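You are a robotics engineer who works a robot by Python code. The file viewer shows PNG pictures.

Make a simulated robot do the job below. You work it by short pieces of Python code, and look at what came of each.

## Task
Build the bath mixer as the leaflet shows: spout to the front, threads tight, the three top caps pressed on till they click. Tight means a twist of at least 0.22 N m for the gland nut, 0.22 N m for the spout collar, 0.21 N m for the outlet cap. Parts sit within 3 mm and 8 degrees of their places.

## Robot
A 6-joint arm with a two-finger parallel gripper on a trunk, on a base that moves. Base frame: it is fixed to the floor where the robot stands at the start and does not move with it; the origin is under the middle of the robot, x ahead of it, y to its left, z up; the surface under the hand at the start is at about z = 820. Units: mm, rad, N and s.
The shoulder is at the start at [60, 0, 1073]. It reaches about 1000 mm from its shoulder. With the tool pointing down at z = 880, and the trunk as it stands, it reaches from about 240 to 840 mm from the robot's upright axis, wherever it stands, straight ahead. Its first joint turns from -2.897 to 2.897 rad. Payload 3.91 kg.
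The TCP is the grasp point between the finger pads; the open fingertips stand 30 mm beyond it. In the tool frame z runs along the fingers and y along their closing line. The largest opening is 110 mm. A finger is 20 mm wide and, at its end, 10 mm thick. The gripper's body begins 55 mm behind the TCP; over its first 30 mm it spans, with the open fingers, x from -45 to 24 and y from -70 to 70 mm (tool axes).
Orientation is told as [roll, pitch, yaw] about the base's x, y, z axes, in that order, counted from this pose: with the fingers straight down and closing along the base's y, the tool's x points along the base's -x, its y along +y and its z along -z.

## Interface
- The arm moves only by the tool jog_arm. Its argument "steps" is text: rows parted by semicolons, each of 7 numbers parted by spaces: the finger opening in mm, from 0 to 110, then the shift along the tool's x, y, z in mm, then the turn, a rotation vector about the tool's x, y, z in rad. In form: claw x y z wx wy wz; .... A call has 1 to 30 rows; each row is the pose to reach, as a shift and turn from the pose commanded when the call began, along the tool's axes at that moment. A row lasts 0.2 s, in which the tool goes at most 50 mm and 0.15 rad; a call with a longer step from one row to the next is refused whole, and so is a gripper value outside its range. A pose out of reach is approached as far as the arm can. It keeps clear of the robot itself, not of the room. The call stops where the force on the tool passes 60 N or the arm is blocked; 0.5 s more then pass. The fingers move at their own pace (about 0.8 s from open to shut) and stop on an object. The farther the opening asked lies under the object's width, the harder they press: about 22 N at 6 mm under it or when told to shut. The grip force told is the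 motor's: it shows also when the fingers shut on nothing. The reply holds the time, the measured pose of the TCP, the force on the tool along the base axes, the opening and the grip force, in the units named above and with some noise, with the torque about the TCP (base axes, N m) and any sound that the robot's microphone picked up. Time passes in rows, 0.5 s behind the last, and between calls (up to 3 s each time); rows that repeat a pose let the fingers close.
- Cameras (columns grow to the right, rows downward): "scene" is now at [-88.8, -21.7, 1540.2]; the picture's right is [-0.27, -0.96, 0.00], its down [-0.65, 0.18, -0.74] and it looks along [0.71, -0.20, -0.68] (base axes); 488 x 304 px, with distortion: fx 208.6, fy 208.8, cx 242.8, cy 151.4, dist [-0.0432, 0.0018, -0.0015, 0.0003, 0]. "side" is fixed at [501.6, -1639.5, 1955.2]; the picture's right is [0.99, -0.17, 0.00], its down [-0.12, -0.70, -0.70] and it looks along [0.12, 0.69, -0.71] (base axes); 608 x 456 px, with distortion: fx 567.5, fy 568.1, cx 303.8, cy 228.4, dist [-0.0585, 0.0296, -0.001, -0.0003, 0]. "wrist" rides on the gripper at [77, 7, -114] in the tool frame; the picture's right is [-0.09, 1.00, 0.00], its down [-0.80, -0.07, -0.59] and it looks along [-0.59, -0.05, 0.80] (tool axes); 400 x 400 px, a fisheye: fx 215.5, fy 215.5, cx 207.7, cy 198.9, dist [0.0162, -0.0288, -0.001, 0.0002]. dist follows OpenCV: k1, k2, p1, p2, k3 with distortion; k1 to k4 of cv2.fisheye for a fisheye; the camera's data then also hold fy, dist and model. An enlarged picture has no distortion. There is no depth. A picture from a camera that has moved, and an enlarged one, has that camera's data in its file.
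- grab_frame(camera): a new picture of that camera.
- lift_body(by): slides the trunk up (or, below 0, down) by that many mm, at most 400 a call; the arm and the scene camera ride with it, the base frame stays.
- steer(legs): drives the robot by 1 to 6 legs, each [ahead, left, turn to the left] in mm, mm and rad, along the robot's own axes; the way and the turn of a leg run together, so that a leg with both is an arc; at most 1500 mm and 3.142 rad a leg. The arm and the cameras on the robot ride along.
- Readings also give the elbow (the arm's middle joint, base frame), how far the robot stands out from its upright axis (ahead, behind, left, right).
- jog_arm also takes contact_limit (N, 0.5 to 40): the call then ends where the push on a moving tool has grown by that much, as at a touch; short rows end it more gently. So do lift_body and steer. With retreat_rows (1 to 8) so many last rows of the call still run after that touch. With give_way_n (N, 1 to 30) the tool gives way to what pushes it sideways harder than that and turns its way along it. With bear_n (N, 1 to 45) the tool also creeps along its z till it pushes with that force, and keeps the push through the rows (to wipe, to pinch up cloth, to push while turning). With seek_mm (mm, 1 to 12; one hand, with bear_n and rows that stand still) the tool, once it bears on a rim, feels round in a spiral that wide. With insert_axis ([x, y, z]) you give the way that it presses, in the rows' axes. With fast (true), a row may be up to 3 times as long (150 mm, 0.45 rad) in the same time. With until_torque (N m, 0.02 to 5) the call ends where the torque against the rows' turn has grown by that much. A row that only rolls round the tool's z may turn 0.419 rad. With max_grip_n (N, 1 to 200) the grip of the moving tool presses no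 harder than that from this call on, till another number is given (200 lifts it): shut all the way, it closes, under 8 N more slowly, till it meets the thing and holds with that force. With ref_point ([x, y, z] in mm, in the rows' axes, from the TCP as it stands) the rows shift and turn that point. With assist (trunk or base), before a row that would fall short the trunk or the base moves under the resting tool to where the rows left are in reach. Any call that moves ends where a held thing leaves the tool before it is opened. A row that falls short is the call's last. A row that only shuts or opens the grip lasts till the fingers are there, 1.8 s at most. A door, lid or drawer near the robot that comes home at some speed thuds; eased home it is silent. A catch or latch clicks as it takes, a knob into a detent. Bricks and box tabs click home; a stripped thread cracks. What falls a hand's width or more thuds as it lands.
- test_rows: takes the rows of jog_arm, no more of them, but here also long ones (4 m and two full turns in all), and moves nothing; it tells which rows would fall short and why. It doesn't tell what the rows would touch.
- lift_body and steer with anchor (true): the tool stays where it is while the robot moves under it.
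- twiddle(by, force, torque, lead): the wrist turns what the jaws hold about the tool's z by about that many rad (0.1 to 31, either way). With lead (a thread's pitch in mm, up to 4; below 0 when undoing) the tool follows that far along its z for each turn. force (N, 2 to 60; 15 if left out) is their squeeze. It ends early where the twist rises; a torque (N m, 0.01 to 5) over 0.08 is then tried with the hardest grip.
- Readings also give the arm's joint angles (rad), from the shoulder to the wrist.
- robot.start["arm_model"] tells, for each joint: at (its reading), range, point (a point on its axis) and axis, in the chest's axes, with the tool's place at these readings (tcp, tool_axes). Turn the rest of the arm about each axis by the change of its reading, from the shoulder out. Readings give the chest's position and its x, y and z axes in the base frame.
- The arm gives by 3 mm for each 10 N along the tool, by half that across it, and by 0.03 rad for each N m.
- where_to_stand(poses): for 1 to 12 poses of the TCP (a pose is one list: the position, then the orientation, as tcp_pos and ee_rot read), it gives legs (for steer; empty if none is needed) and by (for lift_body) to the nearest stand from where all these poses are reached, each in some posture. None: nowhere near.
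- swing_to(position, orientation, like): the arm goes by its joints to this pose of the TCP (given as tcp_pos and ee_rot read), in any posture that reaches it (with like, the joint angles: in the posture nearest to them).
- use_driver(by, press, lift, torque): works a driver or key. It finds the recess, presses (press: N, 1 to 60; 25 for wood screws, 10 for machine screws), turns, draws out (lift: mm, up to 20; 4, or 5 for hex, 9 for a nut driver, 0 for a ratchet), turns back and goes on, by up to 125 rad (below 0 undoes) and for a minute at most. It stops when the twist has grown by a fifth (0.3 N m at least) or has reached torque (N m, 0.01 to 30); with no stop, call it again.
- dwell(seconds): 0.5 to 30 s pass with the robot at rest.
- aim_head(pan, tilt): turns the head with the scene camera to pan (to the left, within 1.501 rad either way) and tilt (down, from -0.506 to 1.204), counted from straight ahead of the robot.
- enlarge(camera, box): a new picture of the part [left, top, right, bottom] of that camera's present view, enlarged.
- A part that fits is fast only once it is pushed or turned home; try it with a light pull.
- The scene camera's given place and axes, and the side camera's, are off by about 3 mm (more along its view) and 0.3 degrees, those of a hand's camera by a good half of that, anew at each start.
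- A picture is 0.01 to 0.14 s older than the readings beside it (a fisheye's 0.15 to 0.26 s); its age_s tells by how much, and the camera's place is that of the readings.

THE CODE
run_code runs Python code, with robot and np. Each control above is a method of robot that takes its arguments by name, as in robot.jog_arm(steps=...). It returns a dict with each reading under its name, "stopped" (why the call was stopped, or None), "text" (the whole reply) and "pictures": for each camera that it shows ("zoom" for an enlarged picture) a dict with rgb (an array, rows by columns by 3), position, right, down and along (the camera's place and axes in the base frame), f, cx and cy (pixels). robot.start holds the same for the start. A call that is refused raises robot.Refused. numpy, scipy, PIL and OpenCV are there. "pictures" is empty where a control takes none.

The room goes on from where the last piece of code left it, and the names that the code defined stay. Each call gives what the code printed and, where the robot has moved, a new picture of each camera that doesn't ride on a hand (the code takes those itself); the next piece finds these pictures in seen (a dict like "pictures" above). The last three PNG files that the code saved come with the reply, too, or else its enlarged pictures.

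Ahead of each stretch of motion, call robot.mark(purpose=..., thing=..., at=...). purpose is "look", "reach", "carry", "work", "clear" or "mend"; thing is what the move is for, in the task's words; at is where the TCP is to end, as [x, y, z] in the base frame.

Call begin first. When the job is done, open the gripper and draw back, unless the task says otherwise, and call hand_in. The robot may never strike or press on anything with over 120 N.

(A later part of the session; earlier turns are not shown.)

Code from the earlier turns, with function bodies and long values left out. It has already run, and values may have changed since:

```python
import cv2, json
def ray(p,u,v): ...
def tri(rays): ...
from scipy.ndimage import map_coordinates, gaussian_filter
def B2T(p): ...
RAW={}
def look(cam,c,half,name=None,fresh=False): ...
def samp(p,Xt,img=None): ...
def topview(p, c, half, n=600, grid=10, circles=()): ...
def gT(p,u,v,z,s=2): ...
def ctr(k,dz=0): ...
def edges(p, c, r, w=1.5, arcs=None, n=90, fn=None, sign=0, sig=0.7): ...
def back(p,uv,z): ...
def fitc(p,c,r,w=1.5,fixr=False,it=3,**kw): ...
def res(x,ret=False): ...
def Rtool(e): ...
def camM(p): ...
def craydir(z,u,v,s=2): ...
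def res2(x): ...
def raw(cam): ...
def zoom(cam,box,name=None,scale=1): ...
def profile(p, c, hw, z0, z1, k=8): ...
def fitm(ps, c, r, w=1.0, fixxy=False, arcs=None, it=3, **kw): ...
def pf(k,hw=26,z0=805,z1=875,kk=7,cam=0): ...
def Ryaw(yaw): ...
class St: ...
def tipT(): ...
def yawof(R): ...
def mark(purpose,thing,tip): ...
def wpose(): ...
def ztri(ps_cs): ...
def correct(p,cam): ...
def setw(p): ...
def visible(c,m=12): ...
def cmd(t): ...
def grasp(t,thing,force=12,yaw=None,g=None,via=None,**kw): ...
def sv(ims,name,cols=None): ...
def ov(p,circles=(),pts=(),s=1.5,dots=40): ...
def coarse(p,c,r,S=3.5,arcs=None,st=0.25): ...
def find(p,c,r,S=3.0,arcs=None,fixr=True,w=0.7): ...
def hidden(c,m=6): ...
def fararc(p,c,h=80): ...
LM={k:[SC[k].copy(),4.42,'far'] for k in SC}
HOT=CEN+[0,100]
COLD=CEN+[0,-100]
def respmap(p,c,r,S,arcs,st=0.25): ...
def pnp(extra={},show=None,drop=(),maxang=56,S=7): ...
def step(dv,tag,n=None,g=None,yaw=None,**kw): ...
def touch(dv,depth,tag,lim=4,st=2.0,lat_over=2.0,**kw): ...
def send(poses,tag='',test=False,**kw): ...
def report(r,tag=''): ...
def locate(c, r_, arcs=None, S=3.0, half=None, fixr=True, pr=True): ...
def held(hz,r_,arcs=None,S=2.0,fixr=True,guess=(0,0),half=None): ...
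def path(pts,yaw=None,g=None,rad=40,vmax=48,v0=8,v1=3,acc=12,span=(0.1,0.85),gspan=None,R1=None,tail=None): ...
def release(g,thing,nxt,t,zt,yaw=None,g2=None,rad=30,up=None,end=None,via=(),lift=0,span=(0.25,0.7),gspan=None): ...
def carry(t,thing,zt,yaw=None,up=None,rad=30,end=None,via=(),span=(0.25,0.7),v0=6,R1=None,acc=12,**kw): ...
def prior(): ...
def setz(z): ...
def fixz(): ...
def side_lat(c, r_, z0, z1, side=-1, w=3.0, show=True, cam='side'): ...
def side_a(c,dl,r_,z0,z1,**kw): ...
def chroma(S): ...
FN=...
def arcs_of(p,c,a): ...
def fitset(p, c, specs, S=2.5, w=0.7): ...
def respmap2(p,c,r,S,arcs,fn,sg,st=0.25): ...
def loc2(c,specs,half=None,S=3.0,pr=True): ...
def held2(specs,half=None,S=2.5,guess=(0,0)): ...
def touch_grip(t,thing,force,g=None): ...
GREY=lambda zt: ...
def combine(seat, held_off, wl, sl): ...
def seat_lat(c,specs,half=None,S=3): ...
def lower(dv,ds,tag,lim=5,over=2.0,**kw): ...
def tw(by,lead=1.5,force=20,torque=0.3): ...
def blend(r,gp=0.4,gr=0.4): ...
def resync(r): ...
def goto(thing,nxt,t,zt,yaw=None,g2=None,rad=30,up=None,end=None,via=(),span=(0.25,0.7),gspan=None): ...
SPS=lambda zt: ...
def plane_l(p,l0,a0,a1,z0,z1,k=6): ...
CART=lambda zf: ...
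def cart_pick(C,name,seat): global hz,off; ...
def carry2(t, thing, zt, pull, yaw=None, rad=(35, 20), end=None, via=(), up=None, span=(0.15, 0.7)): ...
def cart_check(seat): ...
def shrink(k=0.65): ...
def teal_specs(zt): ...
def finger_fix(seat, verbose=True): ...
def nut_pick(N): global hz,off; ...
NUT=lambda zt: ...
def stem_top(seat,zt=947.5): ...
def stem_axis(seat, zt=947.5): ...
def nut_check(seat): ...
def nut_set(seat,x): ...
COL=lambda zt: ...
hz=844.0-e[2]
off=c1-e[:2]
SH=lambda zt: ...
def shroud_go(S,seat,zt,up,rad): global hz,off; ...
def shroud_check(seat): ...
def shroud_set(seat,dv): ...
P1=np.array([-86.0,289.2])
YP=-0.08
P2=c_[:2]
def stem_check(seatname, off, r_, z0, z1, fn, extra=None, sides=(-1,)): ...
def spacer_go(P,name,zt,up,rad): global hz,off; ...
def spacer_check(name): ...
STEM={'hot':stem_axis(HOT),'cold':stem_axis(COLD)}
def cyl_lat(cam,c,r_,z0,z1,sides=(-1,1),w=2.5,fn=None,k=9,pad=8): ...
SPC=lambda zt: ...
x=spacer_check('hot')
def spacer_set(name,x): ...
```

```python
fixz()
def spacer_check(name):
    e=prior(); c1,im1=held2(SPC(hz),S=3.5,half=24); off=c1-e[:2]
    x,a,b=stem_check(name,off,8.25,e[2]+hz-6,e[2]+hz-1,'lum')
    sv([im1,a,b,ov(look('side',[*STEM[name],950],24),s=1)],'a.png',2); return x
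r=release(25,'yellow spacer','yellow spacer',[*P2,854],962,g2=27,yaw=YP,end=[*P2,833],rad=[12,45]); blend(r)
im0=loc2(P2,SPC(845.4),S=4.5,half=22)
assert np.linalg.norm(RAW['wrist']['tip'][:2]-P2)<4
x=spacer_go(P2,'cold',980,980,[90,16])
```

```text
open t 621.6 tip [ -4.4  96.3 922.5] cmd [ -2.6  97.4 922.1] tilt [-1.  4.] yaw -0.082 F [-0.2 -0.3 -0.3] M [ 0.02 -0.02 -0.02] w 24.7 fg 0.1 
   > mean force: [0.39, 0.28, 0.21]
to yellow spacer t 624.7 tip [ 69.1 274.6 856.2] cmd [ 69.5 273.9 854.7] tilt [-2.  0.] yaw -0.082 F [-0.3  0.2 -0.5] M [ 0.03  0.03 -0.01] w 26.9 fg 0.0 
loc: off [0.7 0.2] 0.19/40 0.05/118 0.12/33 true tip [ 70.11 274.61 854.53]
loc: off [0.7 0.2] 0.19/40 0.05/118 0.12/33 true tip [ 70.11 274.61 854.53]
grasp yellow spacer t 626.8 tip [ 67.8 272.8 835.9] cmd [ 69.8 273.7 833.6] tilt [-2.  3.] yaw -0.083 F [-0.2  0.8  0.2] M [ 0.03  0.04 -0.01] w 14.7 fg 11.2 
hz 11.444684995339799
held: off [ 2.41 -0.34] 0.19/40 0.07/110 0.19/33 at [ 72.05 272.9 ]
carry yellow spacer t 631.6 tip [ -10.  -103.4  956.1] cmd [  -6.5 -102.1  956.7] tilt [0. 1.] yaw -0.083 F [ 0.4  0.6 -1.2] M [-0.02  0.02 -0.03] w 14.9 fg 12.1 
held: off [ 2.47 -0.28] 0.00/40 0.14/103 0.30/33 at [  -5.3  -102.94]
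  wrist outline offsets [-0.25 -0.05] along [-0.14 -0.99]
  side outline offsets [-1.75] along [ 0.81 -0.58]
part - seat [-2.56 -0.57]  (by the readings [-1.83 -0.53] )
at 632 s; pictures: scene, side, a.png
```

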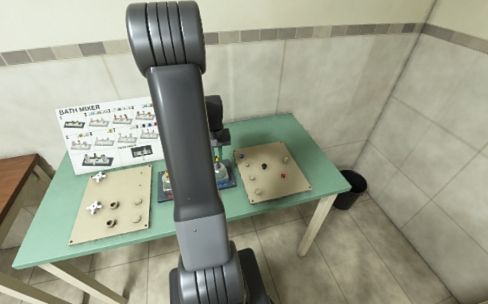

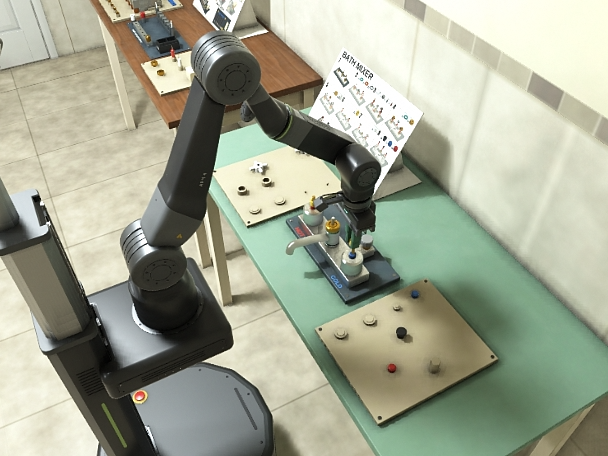

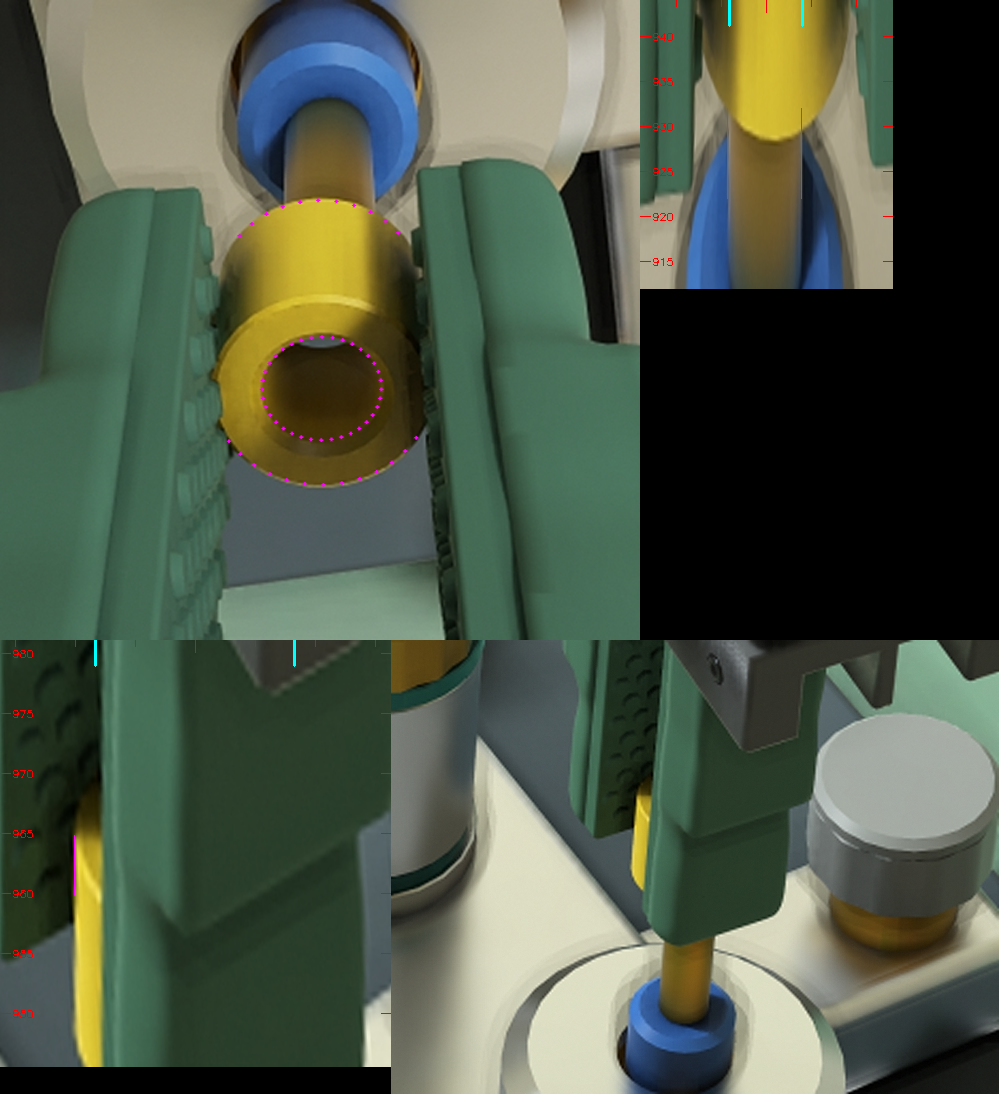

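```python
spacer_set('cold',x*1.03)
```

```text
set spacer t 634.0 tip [  -6.5 -101.3  951.2] cmd [  -4.9 -101.9  948.7] tilt [0. 3.] yaw -0.083 F [-0.9 -0.3 -0.2] M [-0.01  0.04  0.03] w 14.9 fg 11.5 | STOP: stopped in row 9: the force on the tool changed by as much as was aske
spacer top 961.1398610008305
at 634 s; pictures: scene, side, b.png
```

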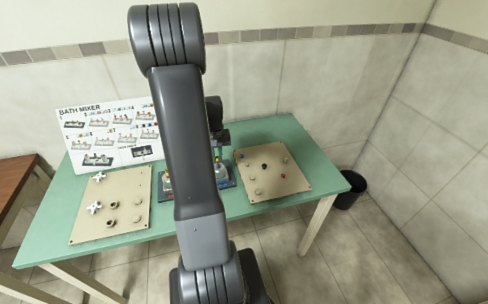

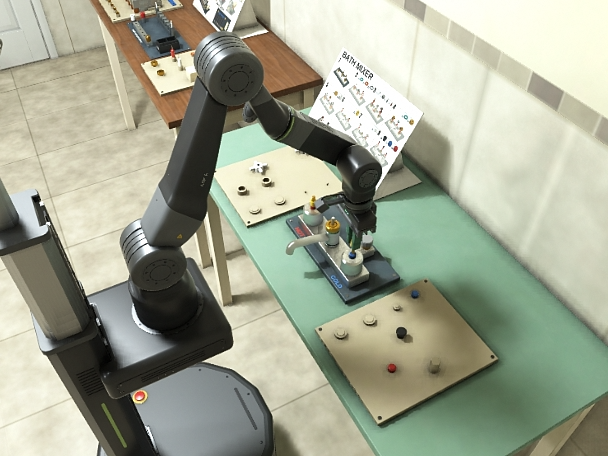

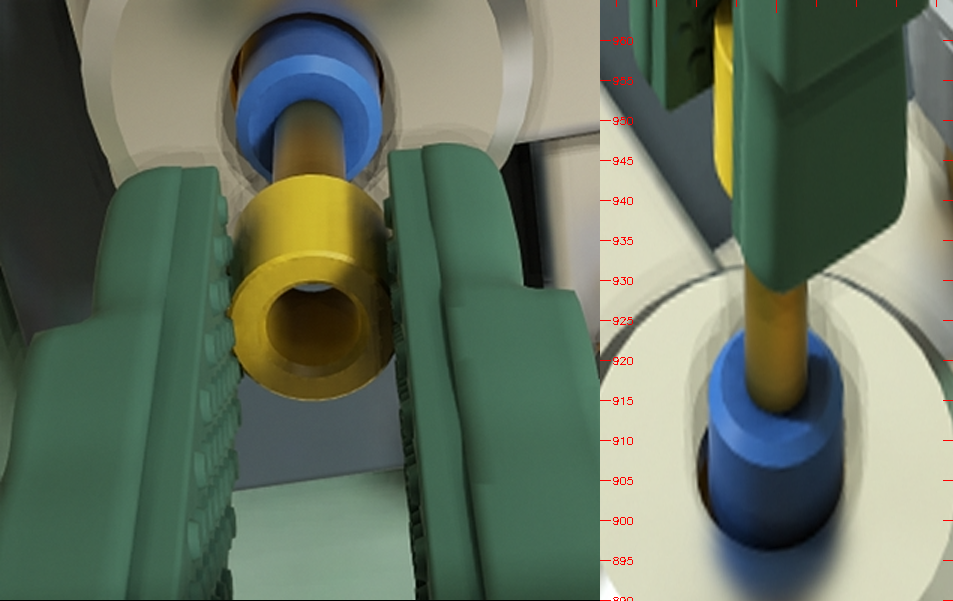

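```python
e=prior(); c1,im1=held2(SPC(hz),S=3.5,half=24); off=c1-e[:2]
x,a,b=stem_check('cold',off,8.25,e[2]+hz-6,e[2]+hz-1,'lum',extra=(919,926))
sv([im1,a,b],'a.png')
```

```text
held: off [ 2.47 -0.31] 0.00/40 0.05/98 0.35/33 at [  -1.79 -101.41]
  wrist outline offsets [-1.05 -1.1 ] along [-0.17 -0.99]
  side outline offsets [0.5] along [ 0.81 -0.58]
part - seat [0.67 0.08]  (by the readings [1.68 1.  ] )
at 634 s; pictures: a.png
```

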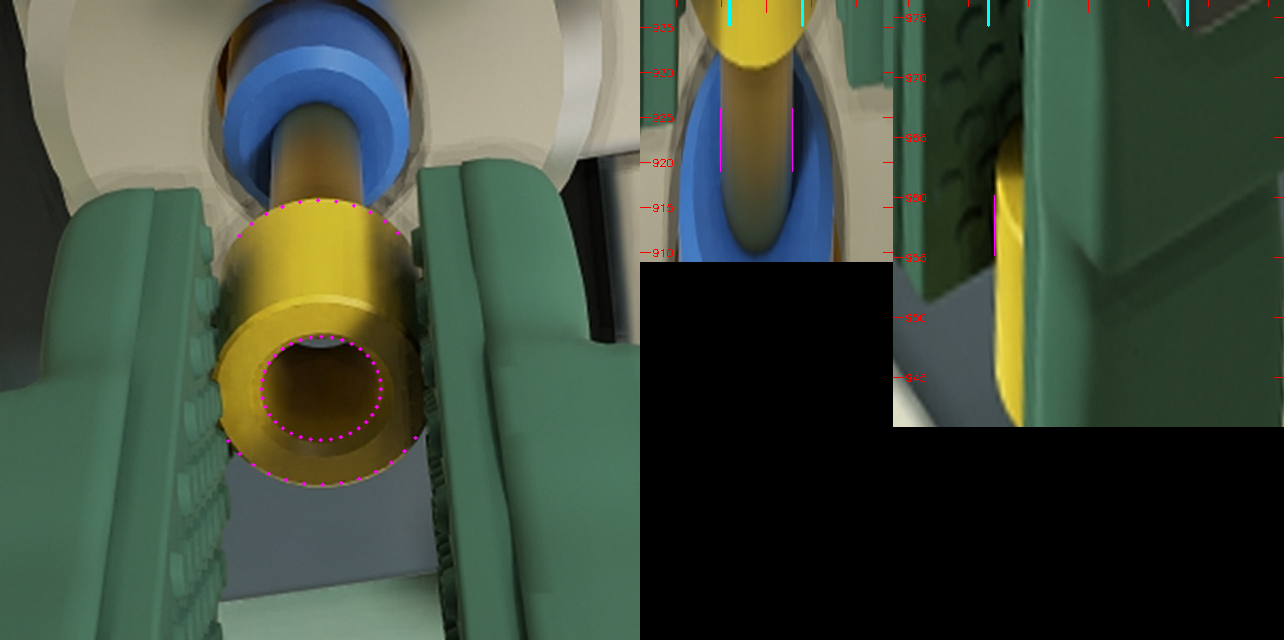

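```python
fixz()
r=lower([-0.7,-0.1],[0.4,1.2,2.4,4,6,9,13,18,22,25,27,28.5,30,31.5,33,34.5],'set spacer',lim=8,over=0.5); seat=STEM['cold']
e=prior(); print('spacer top',e[2]+hz)
sv([ov(look('wrist',[*seat,e[2]+10],28),s=1.5),profile(look('side',[*seat,930],36),seat,22,890,965,8)],'b.png')
```

```text
set spacer t 637.5 tip [  -5.8 -102.9  922.7] cmd [  -5.6 -102.   919.5] tilt [0. 1.] yaw -0.083 F [-0.3 -0.8  2.2] M [-0.   -0.04  0.03] w 14.9 fg 11.7 | STOP: stopped in row 15: the force on the tool changed by as much as was ask
spacer top 932.4760557831653
at 638 s; pictures: scene, side, b.png
```

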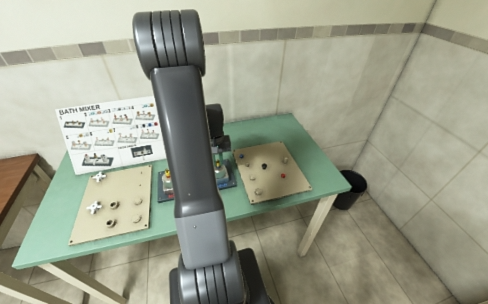

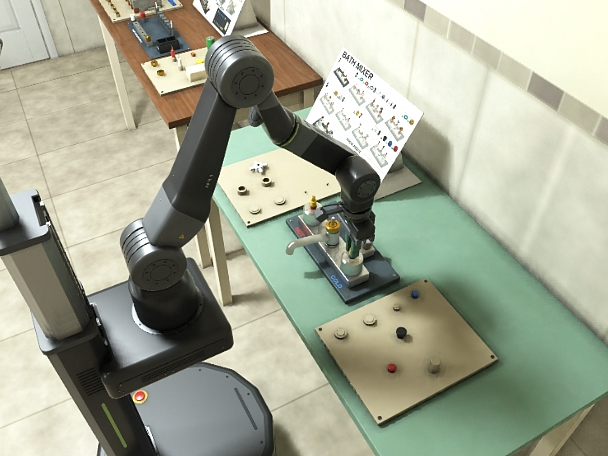

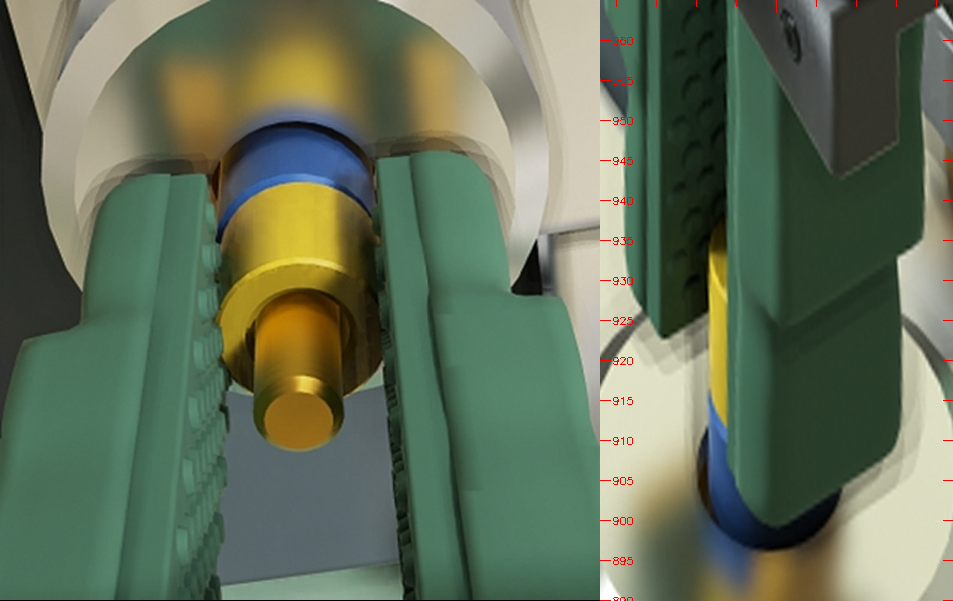

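```python
raw('scene');raw('side')
z1=zoom('scene',[122,138,168,166]); z2=zoom('scene',[78,140,124,170]); 
H1=np.array([-30.6,398.0]);H2=np.array([134.3,413.6])
zh1=look('scene',[*H1,845],45); zh2=look('scene',[*H2,845],45)
sv([ov(z1,s=1.5),ov(z2,s=1.5),topview(zh1,[*H1,844],35,n=420),topview(zh2,[*H2,844],35,n=420),topview(look('side',[*H1,845],45),[*H1,844],35,n=420)],'a.png',2)
Sx=correct(dict(robot.start['pictures']['side']),'side'); Sc=RAW['scene']
for nm,a,b in (('top left',(343.3,48),(54.5,109)),('bottom left',(302,129),(75.5,176)),('top right',(424.5,112),(153,96.5))):
    X,e_=tri([ray(Sx,*a),ray(Sc,*b)]);print(nm,B2T(X).round(0),np.round(e_,1))
```

```text
top left [ 346.  539. 1083.] [2. 2.]
bottom left [202. 549. 811.] [0.5 0.5]
top right [ 358.  128. 1077.] [1.5 1.5]
at 638 s; pictures: a.png
```

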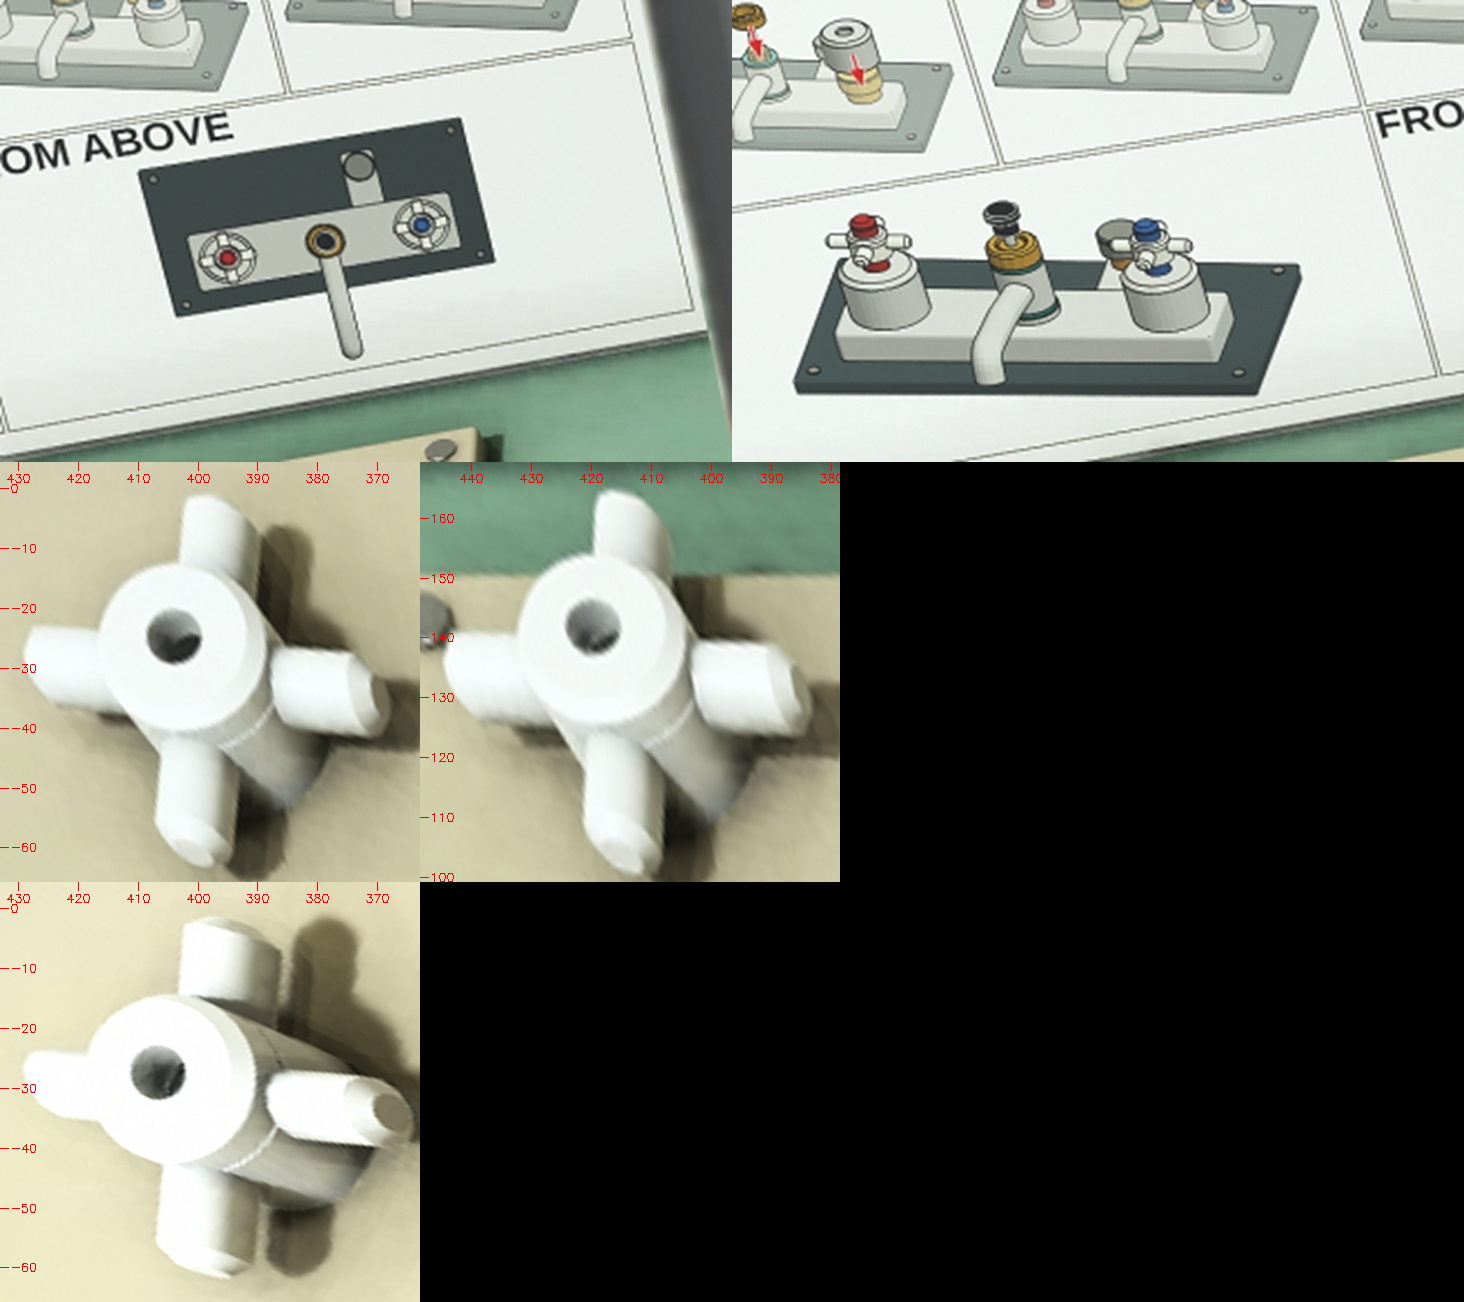

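```python
fixz(); YH=-np.pi/4
r=release(25,'yellow spacer','cross handle',[*H1,861],975,g2=47,yaw=YH-0.085,end=[*H1,838],rad=[16,70]); blend(r)
HD=lambda zt:[(zt,4.5,None,None,0)]
im0=loc2(H1,HD(852.3),S=4.5,half=36)
def arms(c,z,p=None,n=560):
    p=p or look('wrist',[*c,z],42); t=topview(p,[*c,z],35,n=n,grid=0); 
    cv2.line(t,(n//2,0),(n//2,n),(255,0,255),1); cv2.line(t,(0,n//2),(n,n//2),(255,0,255),1); return t
sv([im0,arms(H1,844),profile(look('side',[*COLD,925],36),COLD,22,890,965,8)],'a.png')
```

```text
open t 638.3 tip [  -6.9 -103.3  922.5] cmd [  -5.6 -102.   921.7] tilt [0. 1.] yaw -0.083 F [-0.6  0.4 -0.7] M [0.   0.   0.01] w 24.7 fg 0.1 
   > mean force: [-0.13, -0.21, 1.37]
to cross handle t 643.2 tip [-32.3 396.4 862. ] cmd [-31.2 398.  861.7] tilt [2. 1.] yaw -0.869 F [-0.9 -0.3  0.3] M [-0.03 -0.01 -0.02] w 47.0 fg 0.0 
loc: off [0.45 2.28] 0.02/120 true tip [-30.94 395.03 860.24]
at 643 s; pictures: scene, side, a.png
```

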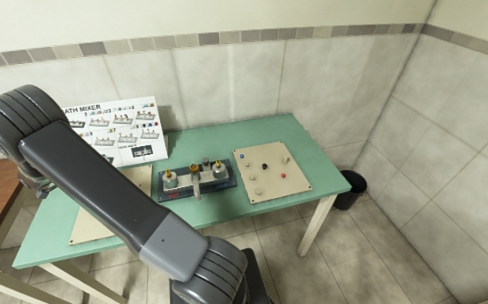

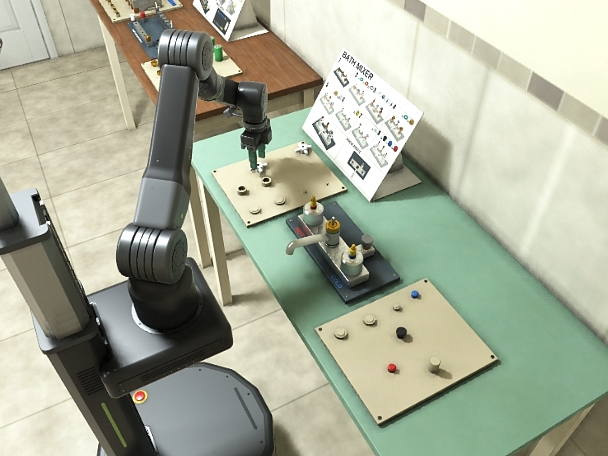

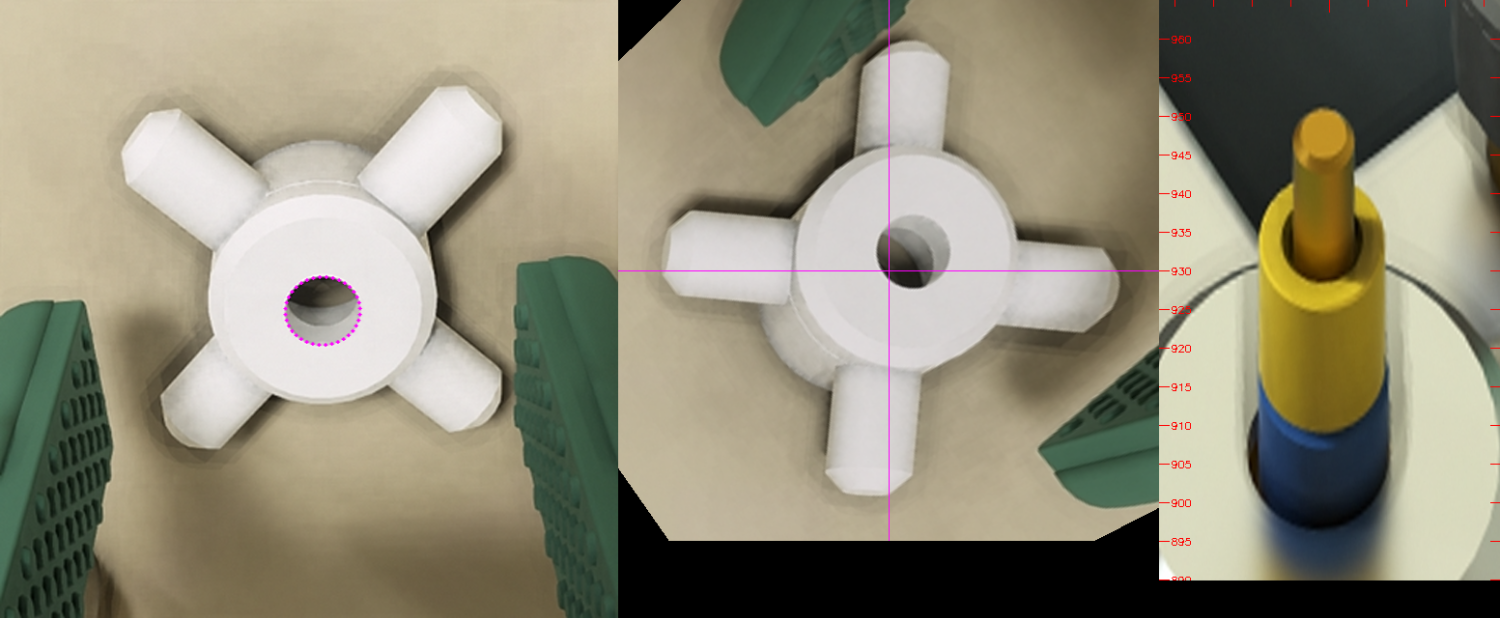

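```python
shrink(0.75)
r=grasp([*H1,838],'cross handle',force=20,g=45,yaw=YH-0.092,contact_limit=8) if False else grasp([*H1,838],'cross handle',force=20,g=45,yaw=YH-0.092)
e=prior(); hz=852.3-e[2]; print('hz',hz)
c1,im1=held2(HD(hz),S=3.5,half=36); off=c1-e[:2]
sv([im1,arms(c1,843.7),ov(look('side',[*H1,845],40),s=1)],'a.png')
```

```text
grasp cross handle t 645.5 tip [-32.6 399.9 842.3] cmd [-30.8 399.8 839.1] tilt [ 1. -2.] yaw -0.875 F [-0.1  0.4  0. ] M [ 0.03 -0.01  0.03] w 33.6 fg 21.9 
hz 11.68142825559562
held: off [-0.71  0.91] 0.07/120 at [-31.36 401.51]
at 646 s; pictures: scene, side, a.png
```

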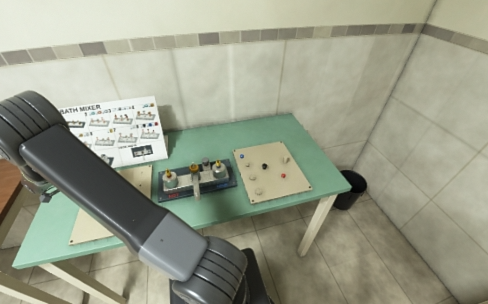

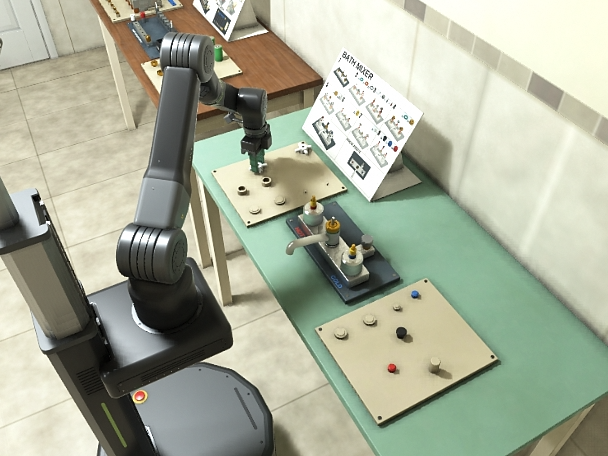

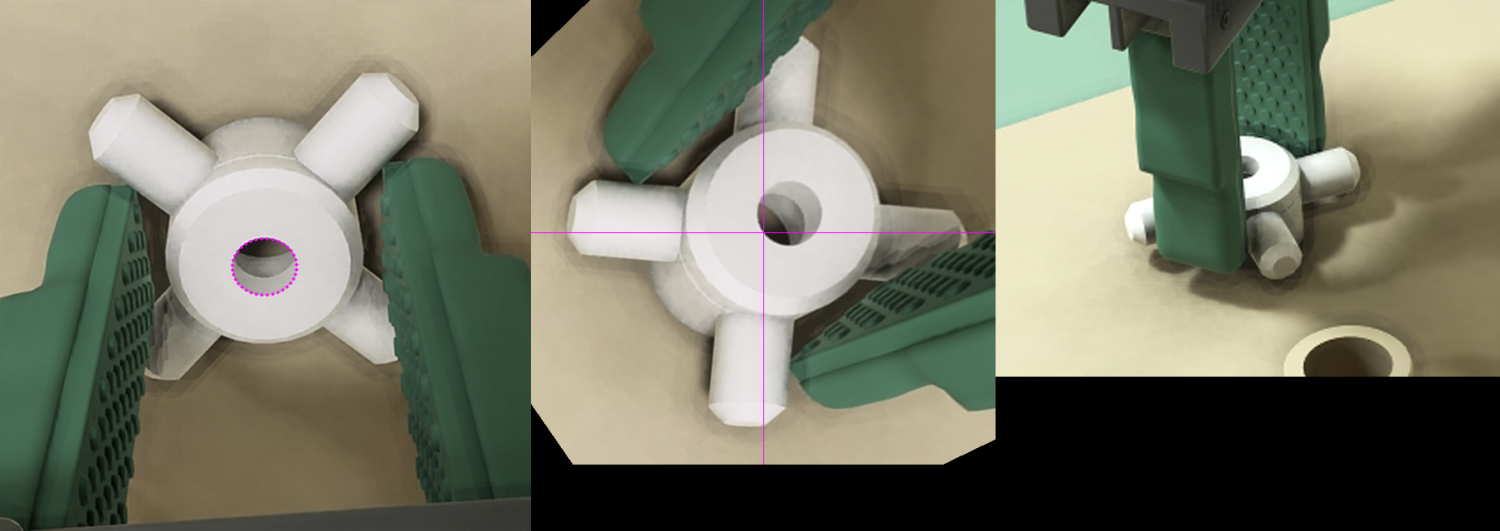

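```python
hz=13.2; c1,im1=held2(HD(hz),S=3.5,half=36); off=c1-RAW['wrist']['tip'][:2]
LM.pop('h1',None)
def handle_check(name):
    seat=STEM[name]; e=prior(); c1,im1=held2(HD(hz),S=3.5,half=36); off=c1-e[:2]
    wl=cyl_lat('wrist',seat,8.45,908,913,w=3.5,pad=10,fn='red' if name=='hot' else 'blue')
    zb=e[2]+hz-22.3
    sl=cyl_lat('side',seat,14,zb+1,zb+5,sides=(1,),w=3.5,k=10,pad=20)
    x=combine(seat,off,wl,sl)
    sv([im1,wl[2],sl[2],ov(look('side',[*seat,950],40),s=1)],'a.png',2); return x
seat=STEM['hot']
r=carry2([seat[0]-off[0],seat[1]-off[1],951.5+22.3-hz],'cross handle',982,18,yaw=YH,end=[*seat,926],up=965,rad=(55,16))
x=handle_check('hot')
```

```text
held: off [-1.19  1.61] 0.02/120 at [-31.83 402.21]
carry cross handle t 649.9 tip [ -4.8  95.4 964.1] cmd [ -2.9  95.8 961.3] tilt [-4.  1.] yaw -0.790 F [-0.1 -0.2  0. ] M [-0.03  0.02  0.02] w 33.6 fg 21.3 
held: off [-1.34  1.59] 0.02/120 at [-4.19 97.78]
  wrist outline offsets [0.25 0.4 ] along [-0.76 -0.65]
  side outline offsets [0.55] along [ 0.87 -0.49]
part - seat [ 0.42 -0.37]  (by the readings [-0.67  0.41] )
at 650 s; pictures: scene, side, a.png
```

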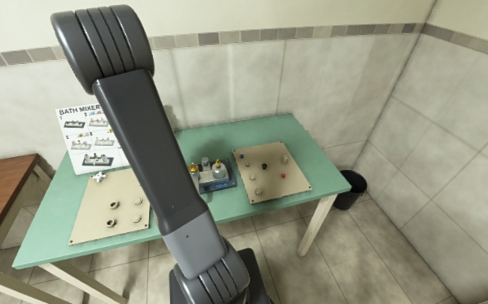

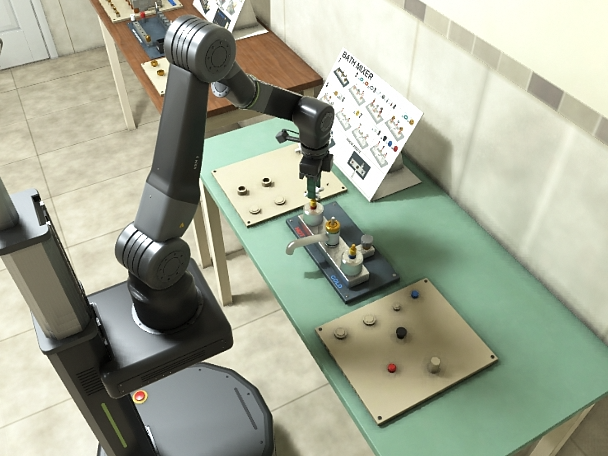

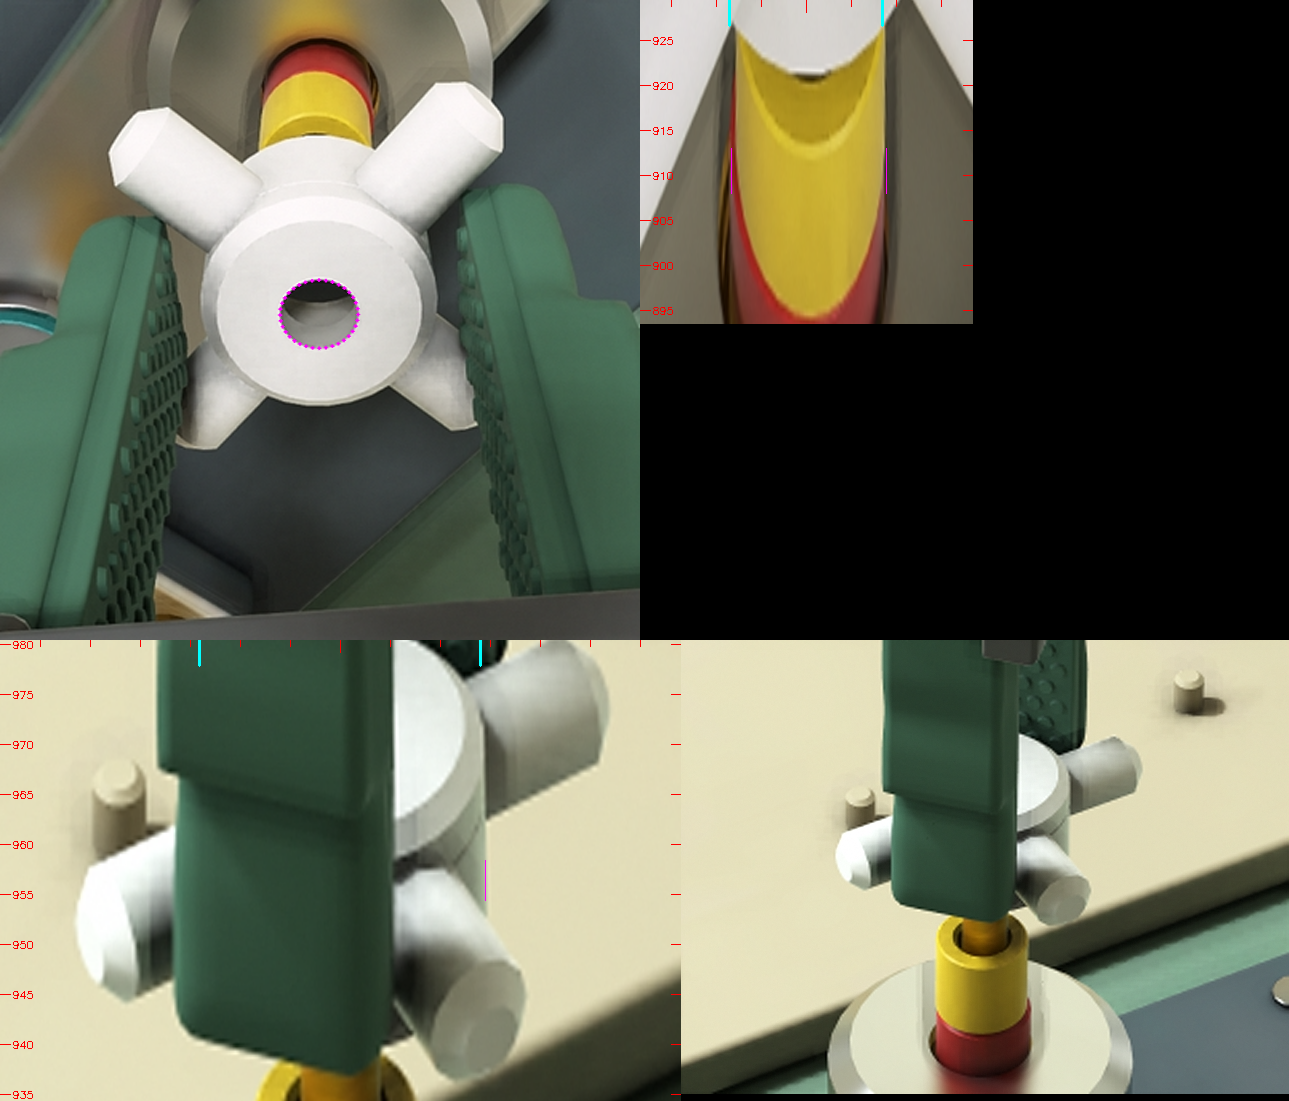

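```python
hz=10.0
def handle_set(name,x,lim=7):
    ds=[1,2.5,5,8,11,13.5,15.5,17,18.5,20,22,24.5,27,29.5,31.5,33,34.5,36,37.5,39]
    r=lower(-np.array(x),ds,'set handle',lim=lim,over=2.5); seat=STEM[name]
    e=prior(); print('handle top',e[2]+hz)
    sv([ov(look('wrist',[*seat,e[2]+8],36),s=1.5),profile(look('side',[*seat,930],40),seat,32,890,970,8)],'b.png')
handle_set('hot',[0.25,-0.2])
```

```text
set handle t 654.3 tip [ -4.7  95.3 930.8] cmd [ -3.3  95.9 926.7] tilt [-2. -1.] yaw -0.790 F [ 0.6 -0.   1.7] M [ 0.01 -0.04  0.  ] w 33.5 fg 22.1 | STOP: stopped in row 19: the force on the tool changed by as much as was ask
handle top 939.1753168599942
at 654 s; pictures: scene, side, b.png
```

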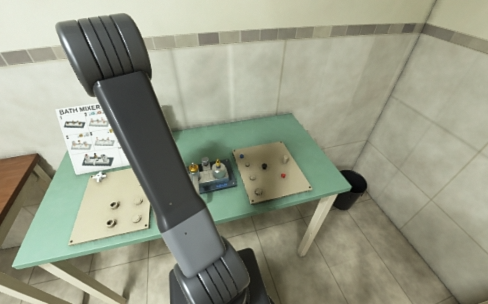

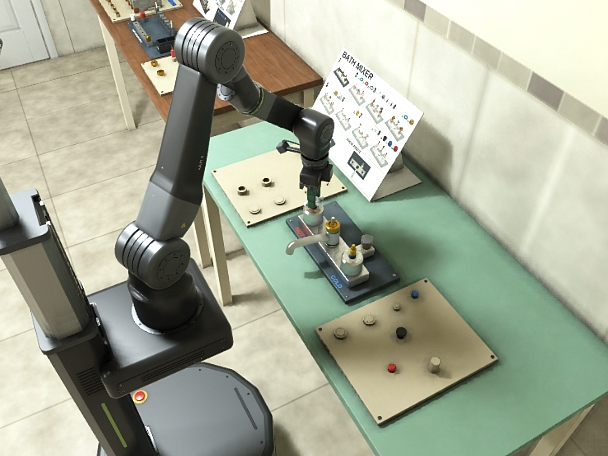

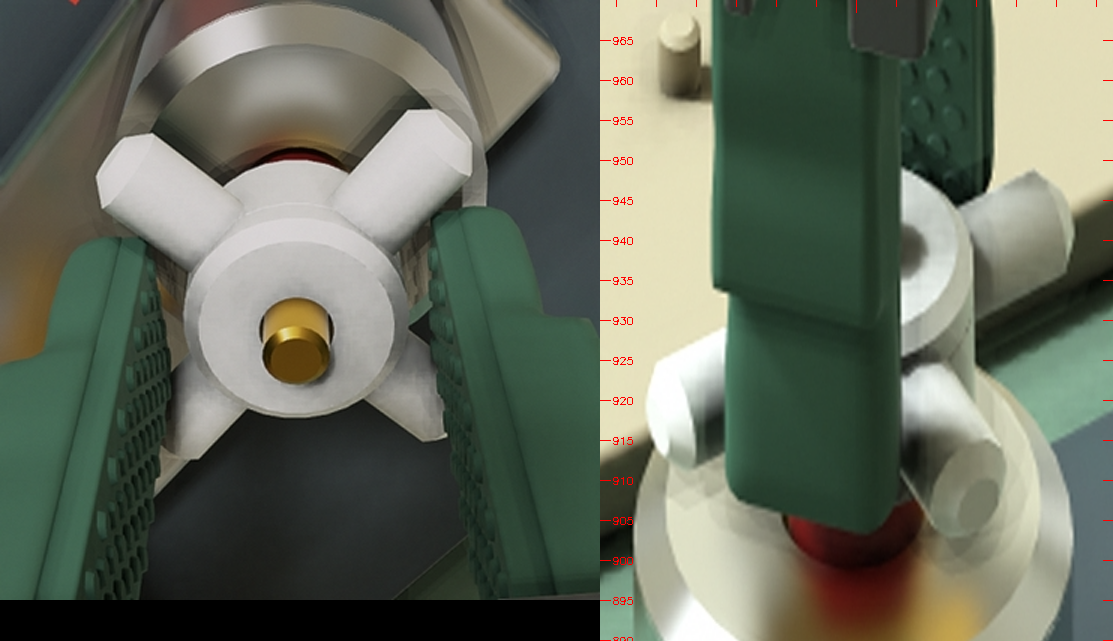

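```python
fixz()
r=release(45,'cross handle','cross handle',[*H2,861],963,g2=47,yaw=YH-0.07,end=[*H2,837],rad=[12,45]); blend(r)
im0=loc2(H2,HD(852.3),S=4.5,half=36)
sv([im0,arms(H2,843.7),profile(look('side',[*HOT,925],40),HOT,32,890,965,7)],'a.png')
```

```text
open t 655.1 tip [ -4.7  95.  931.6] cmd [ -3.3  95.9 929.8] tilt [-1.  1.] yaw -0.784 F [-0.2 -0.6  0.8] M [ 0.02  0.02 -0.02] w 44.6 fg 0.2 
   > mean force: [-0.35, 1.13, 1.11]
to cross handle t 658.8 tip [132.2 412.8 863.9] cmd [133.7 413.6 861.7] tilt [-4.  0.] yaw -0.847 F [-1.2  0.2  0.2] M [-0.03  0.02 -0.03] w 46.3 fg 0.1 
loc: off [1.28 2.33] -0.02/119 true tip [133.09 411.36 862.11]
at 659 s; pictures: scene, side, a.png
```

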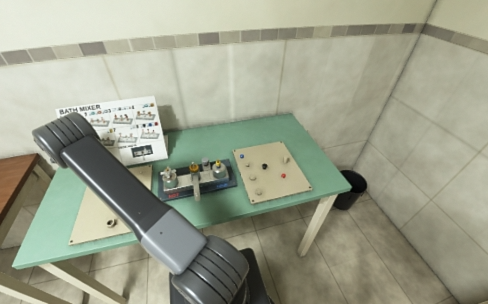

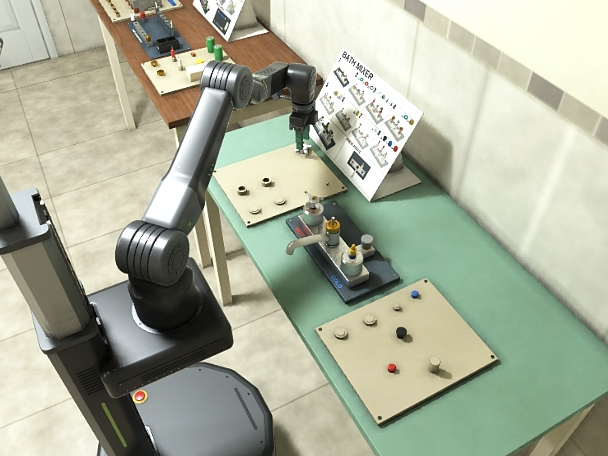

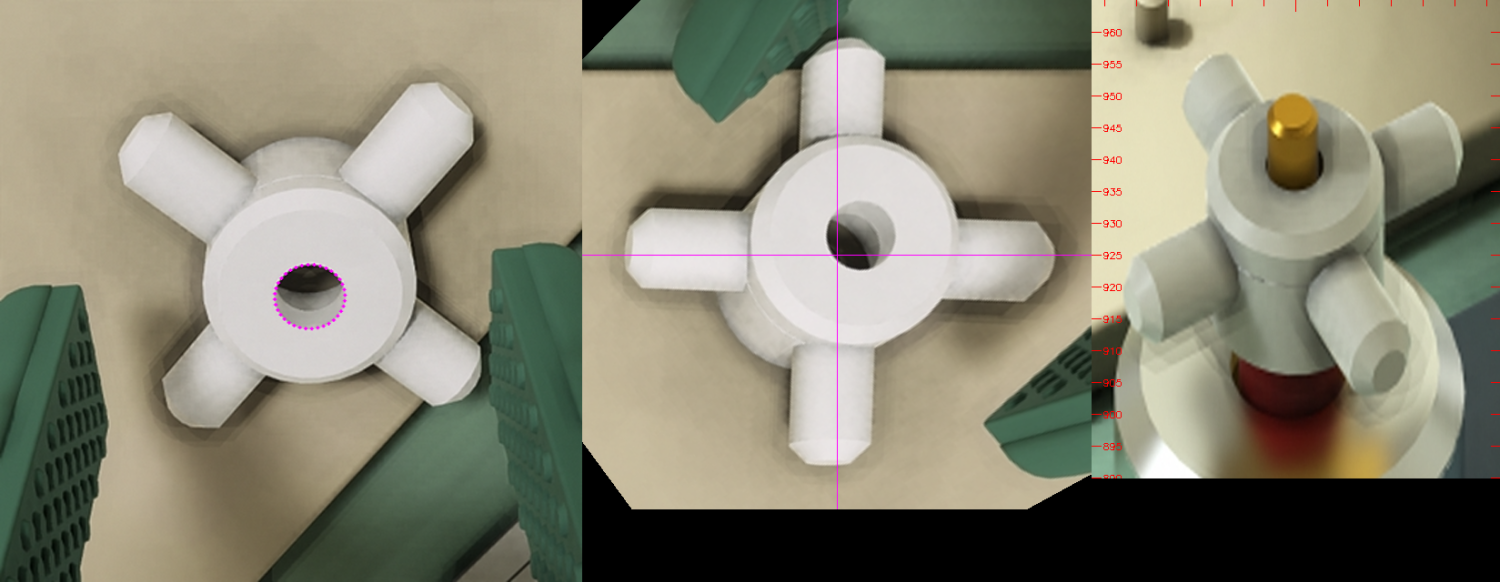

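```python
shrink(0.75)
r=grasp([*H2,836.5],'cross handle',force=20,g=45,yaw=YH-0.036)
assert r['grip_width']>28
e=prior(); hz=852.3-e[2]; print('hz',hz)
c1,im1=held2(HD(hz),S=3.5,half=36); off=c1-e[:2]
seat=STEM['cold']
r=carry2([seat[0]-off[0],seat[1]-off[1],951.5+22.3-hz],'cross handle',986,18,yaw=YH,end=[*seat,925],up=986,rad=(80,16))
x=handle_check('cold')
```

```text
grasp cross handle t 660.8 tip [130.4 417.2 837.4] cmd [134.6 415.1 836.5] tilt [-1.  3.] yaw -0.827 F [ 0.4 -0.3  0.7] M [0.   0.01 0.01] w 33.5 fg 21.6 
hz 16.892117521345995
held: off [-0.71  0.71] 0.07/120 at [131.65 418.68]
carry cross handle t 666.9 tip [  -6.7 -101.2  956.2] cmd [  -3.4 -103.1  957.6] tilt [4. 3.] yaw -0.790 F [-0.7 -0.4  0.1] M [-0.01  0.    0.01] w 33.5 fg 22.4 
held: off [-0.68  0.61] 0.07/120 at [  -5.45 -100.13]
  wrist outline offsets [-1.   -0.55] along [-0.76 -0.65]
  side outline offsets [-1.15] along [ 0.81 -0.58]
part - seat [-1.24  0.24]  (by the readings [-1.98  2.28] )
at 667 s; pictures: scene, side, a.png
```

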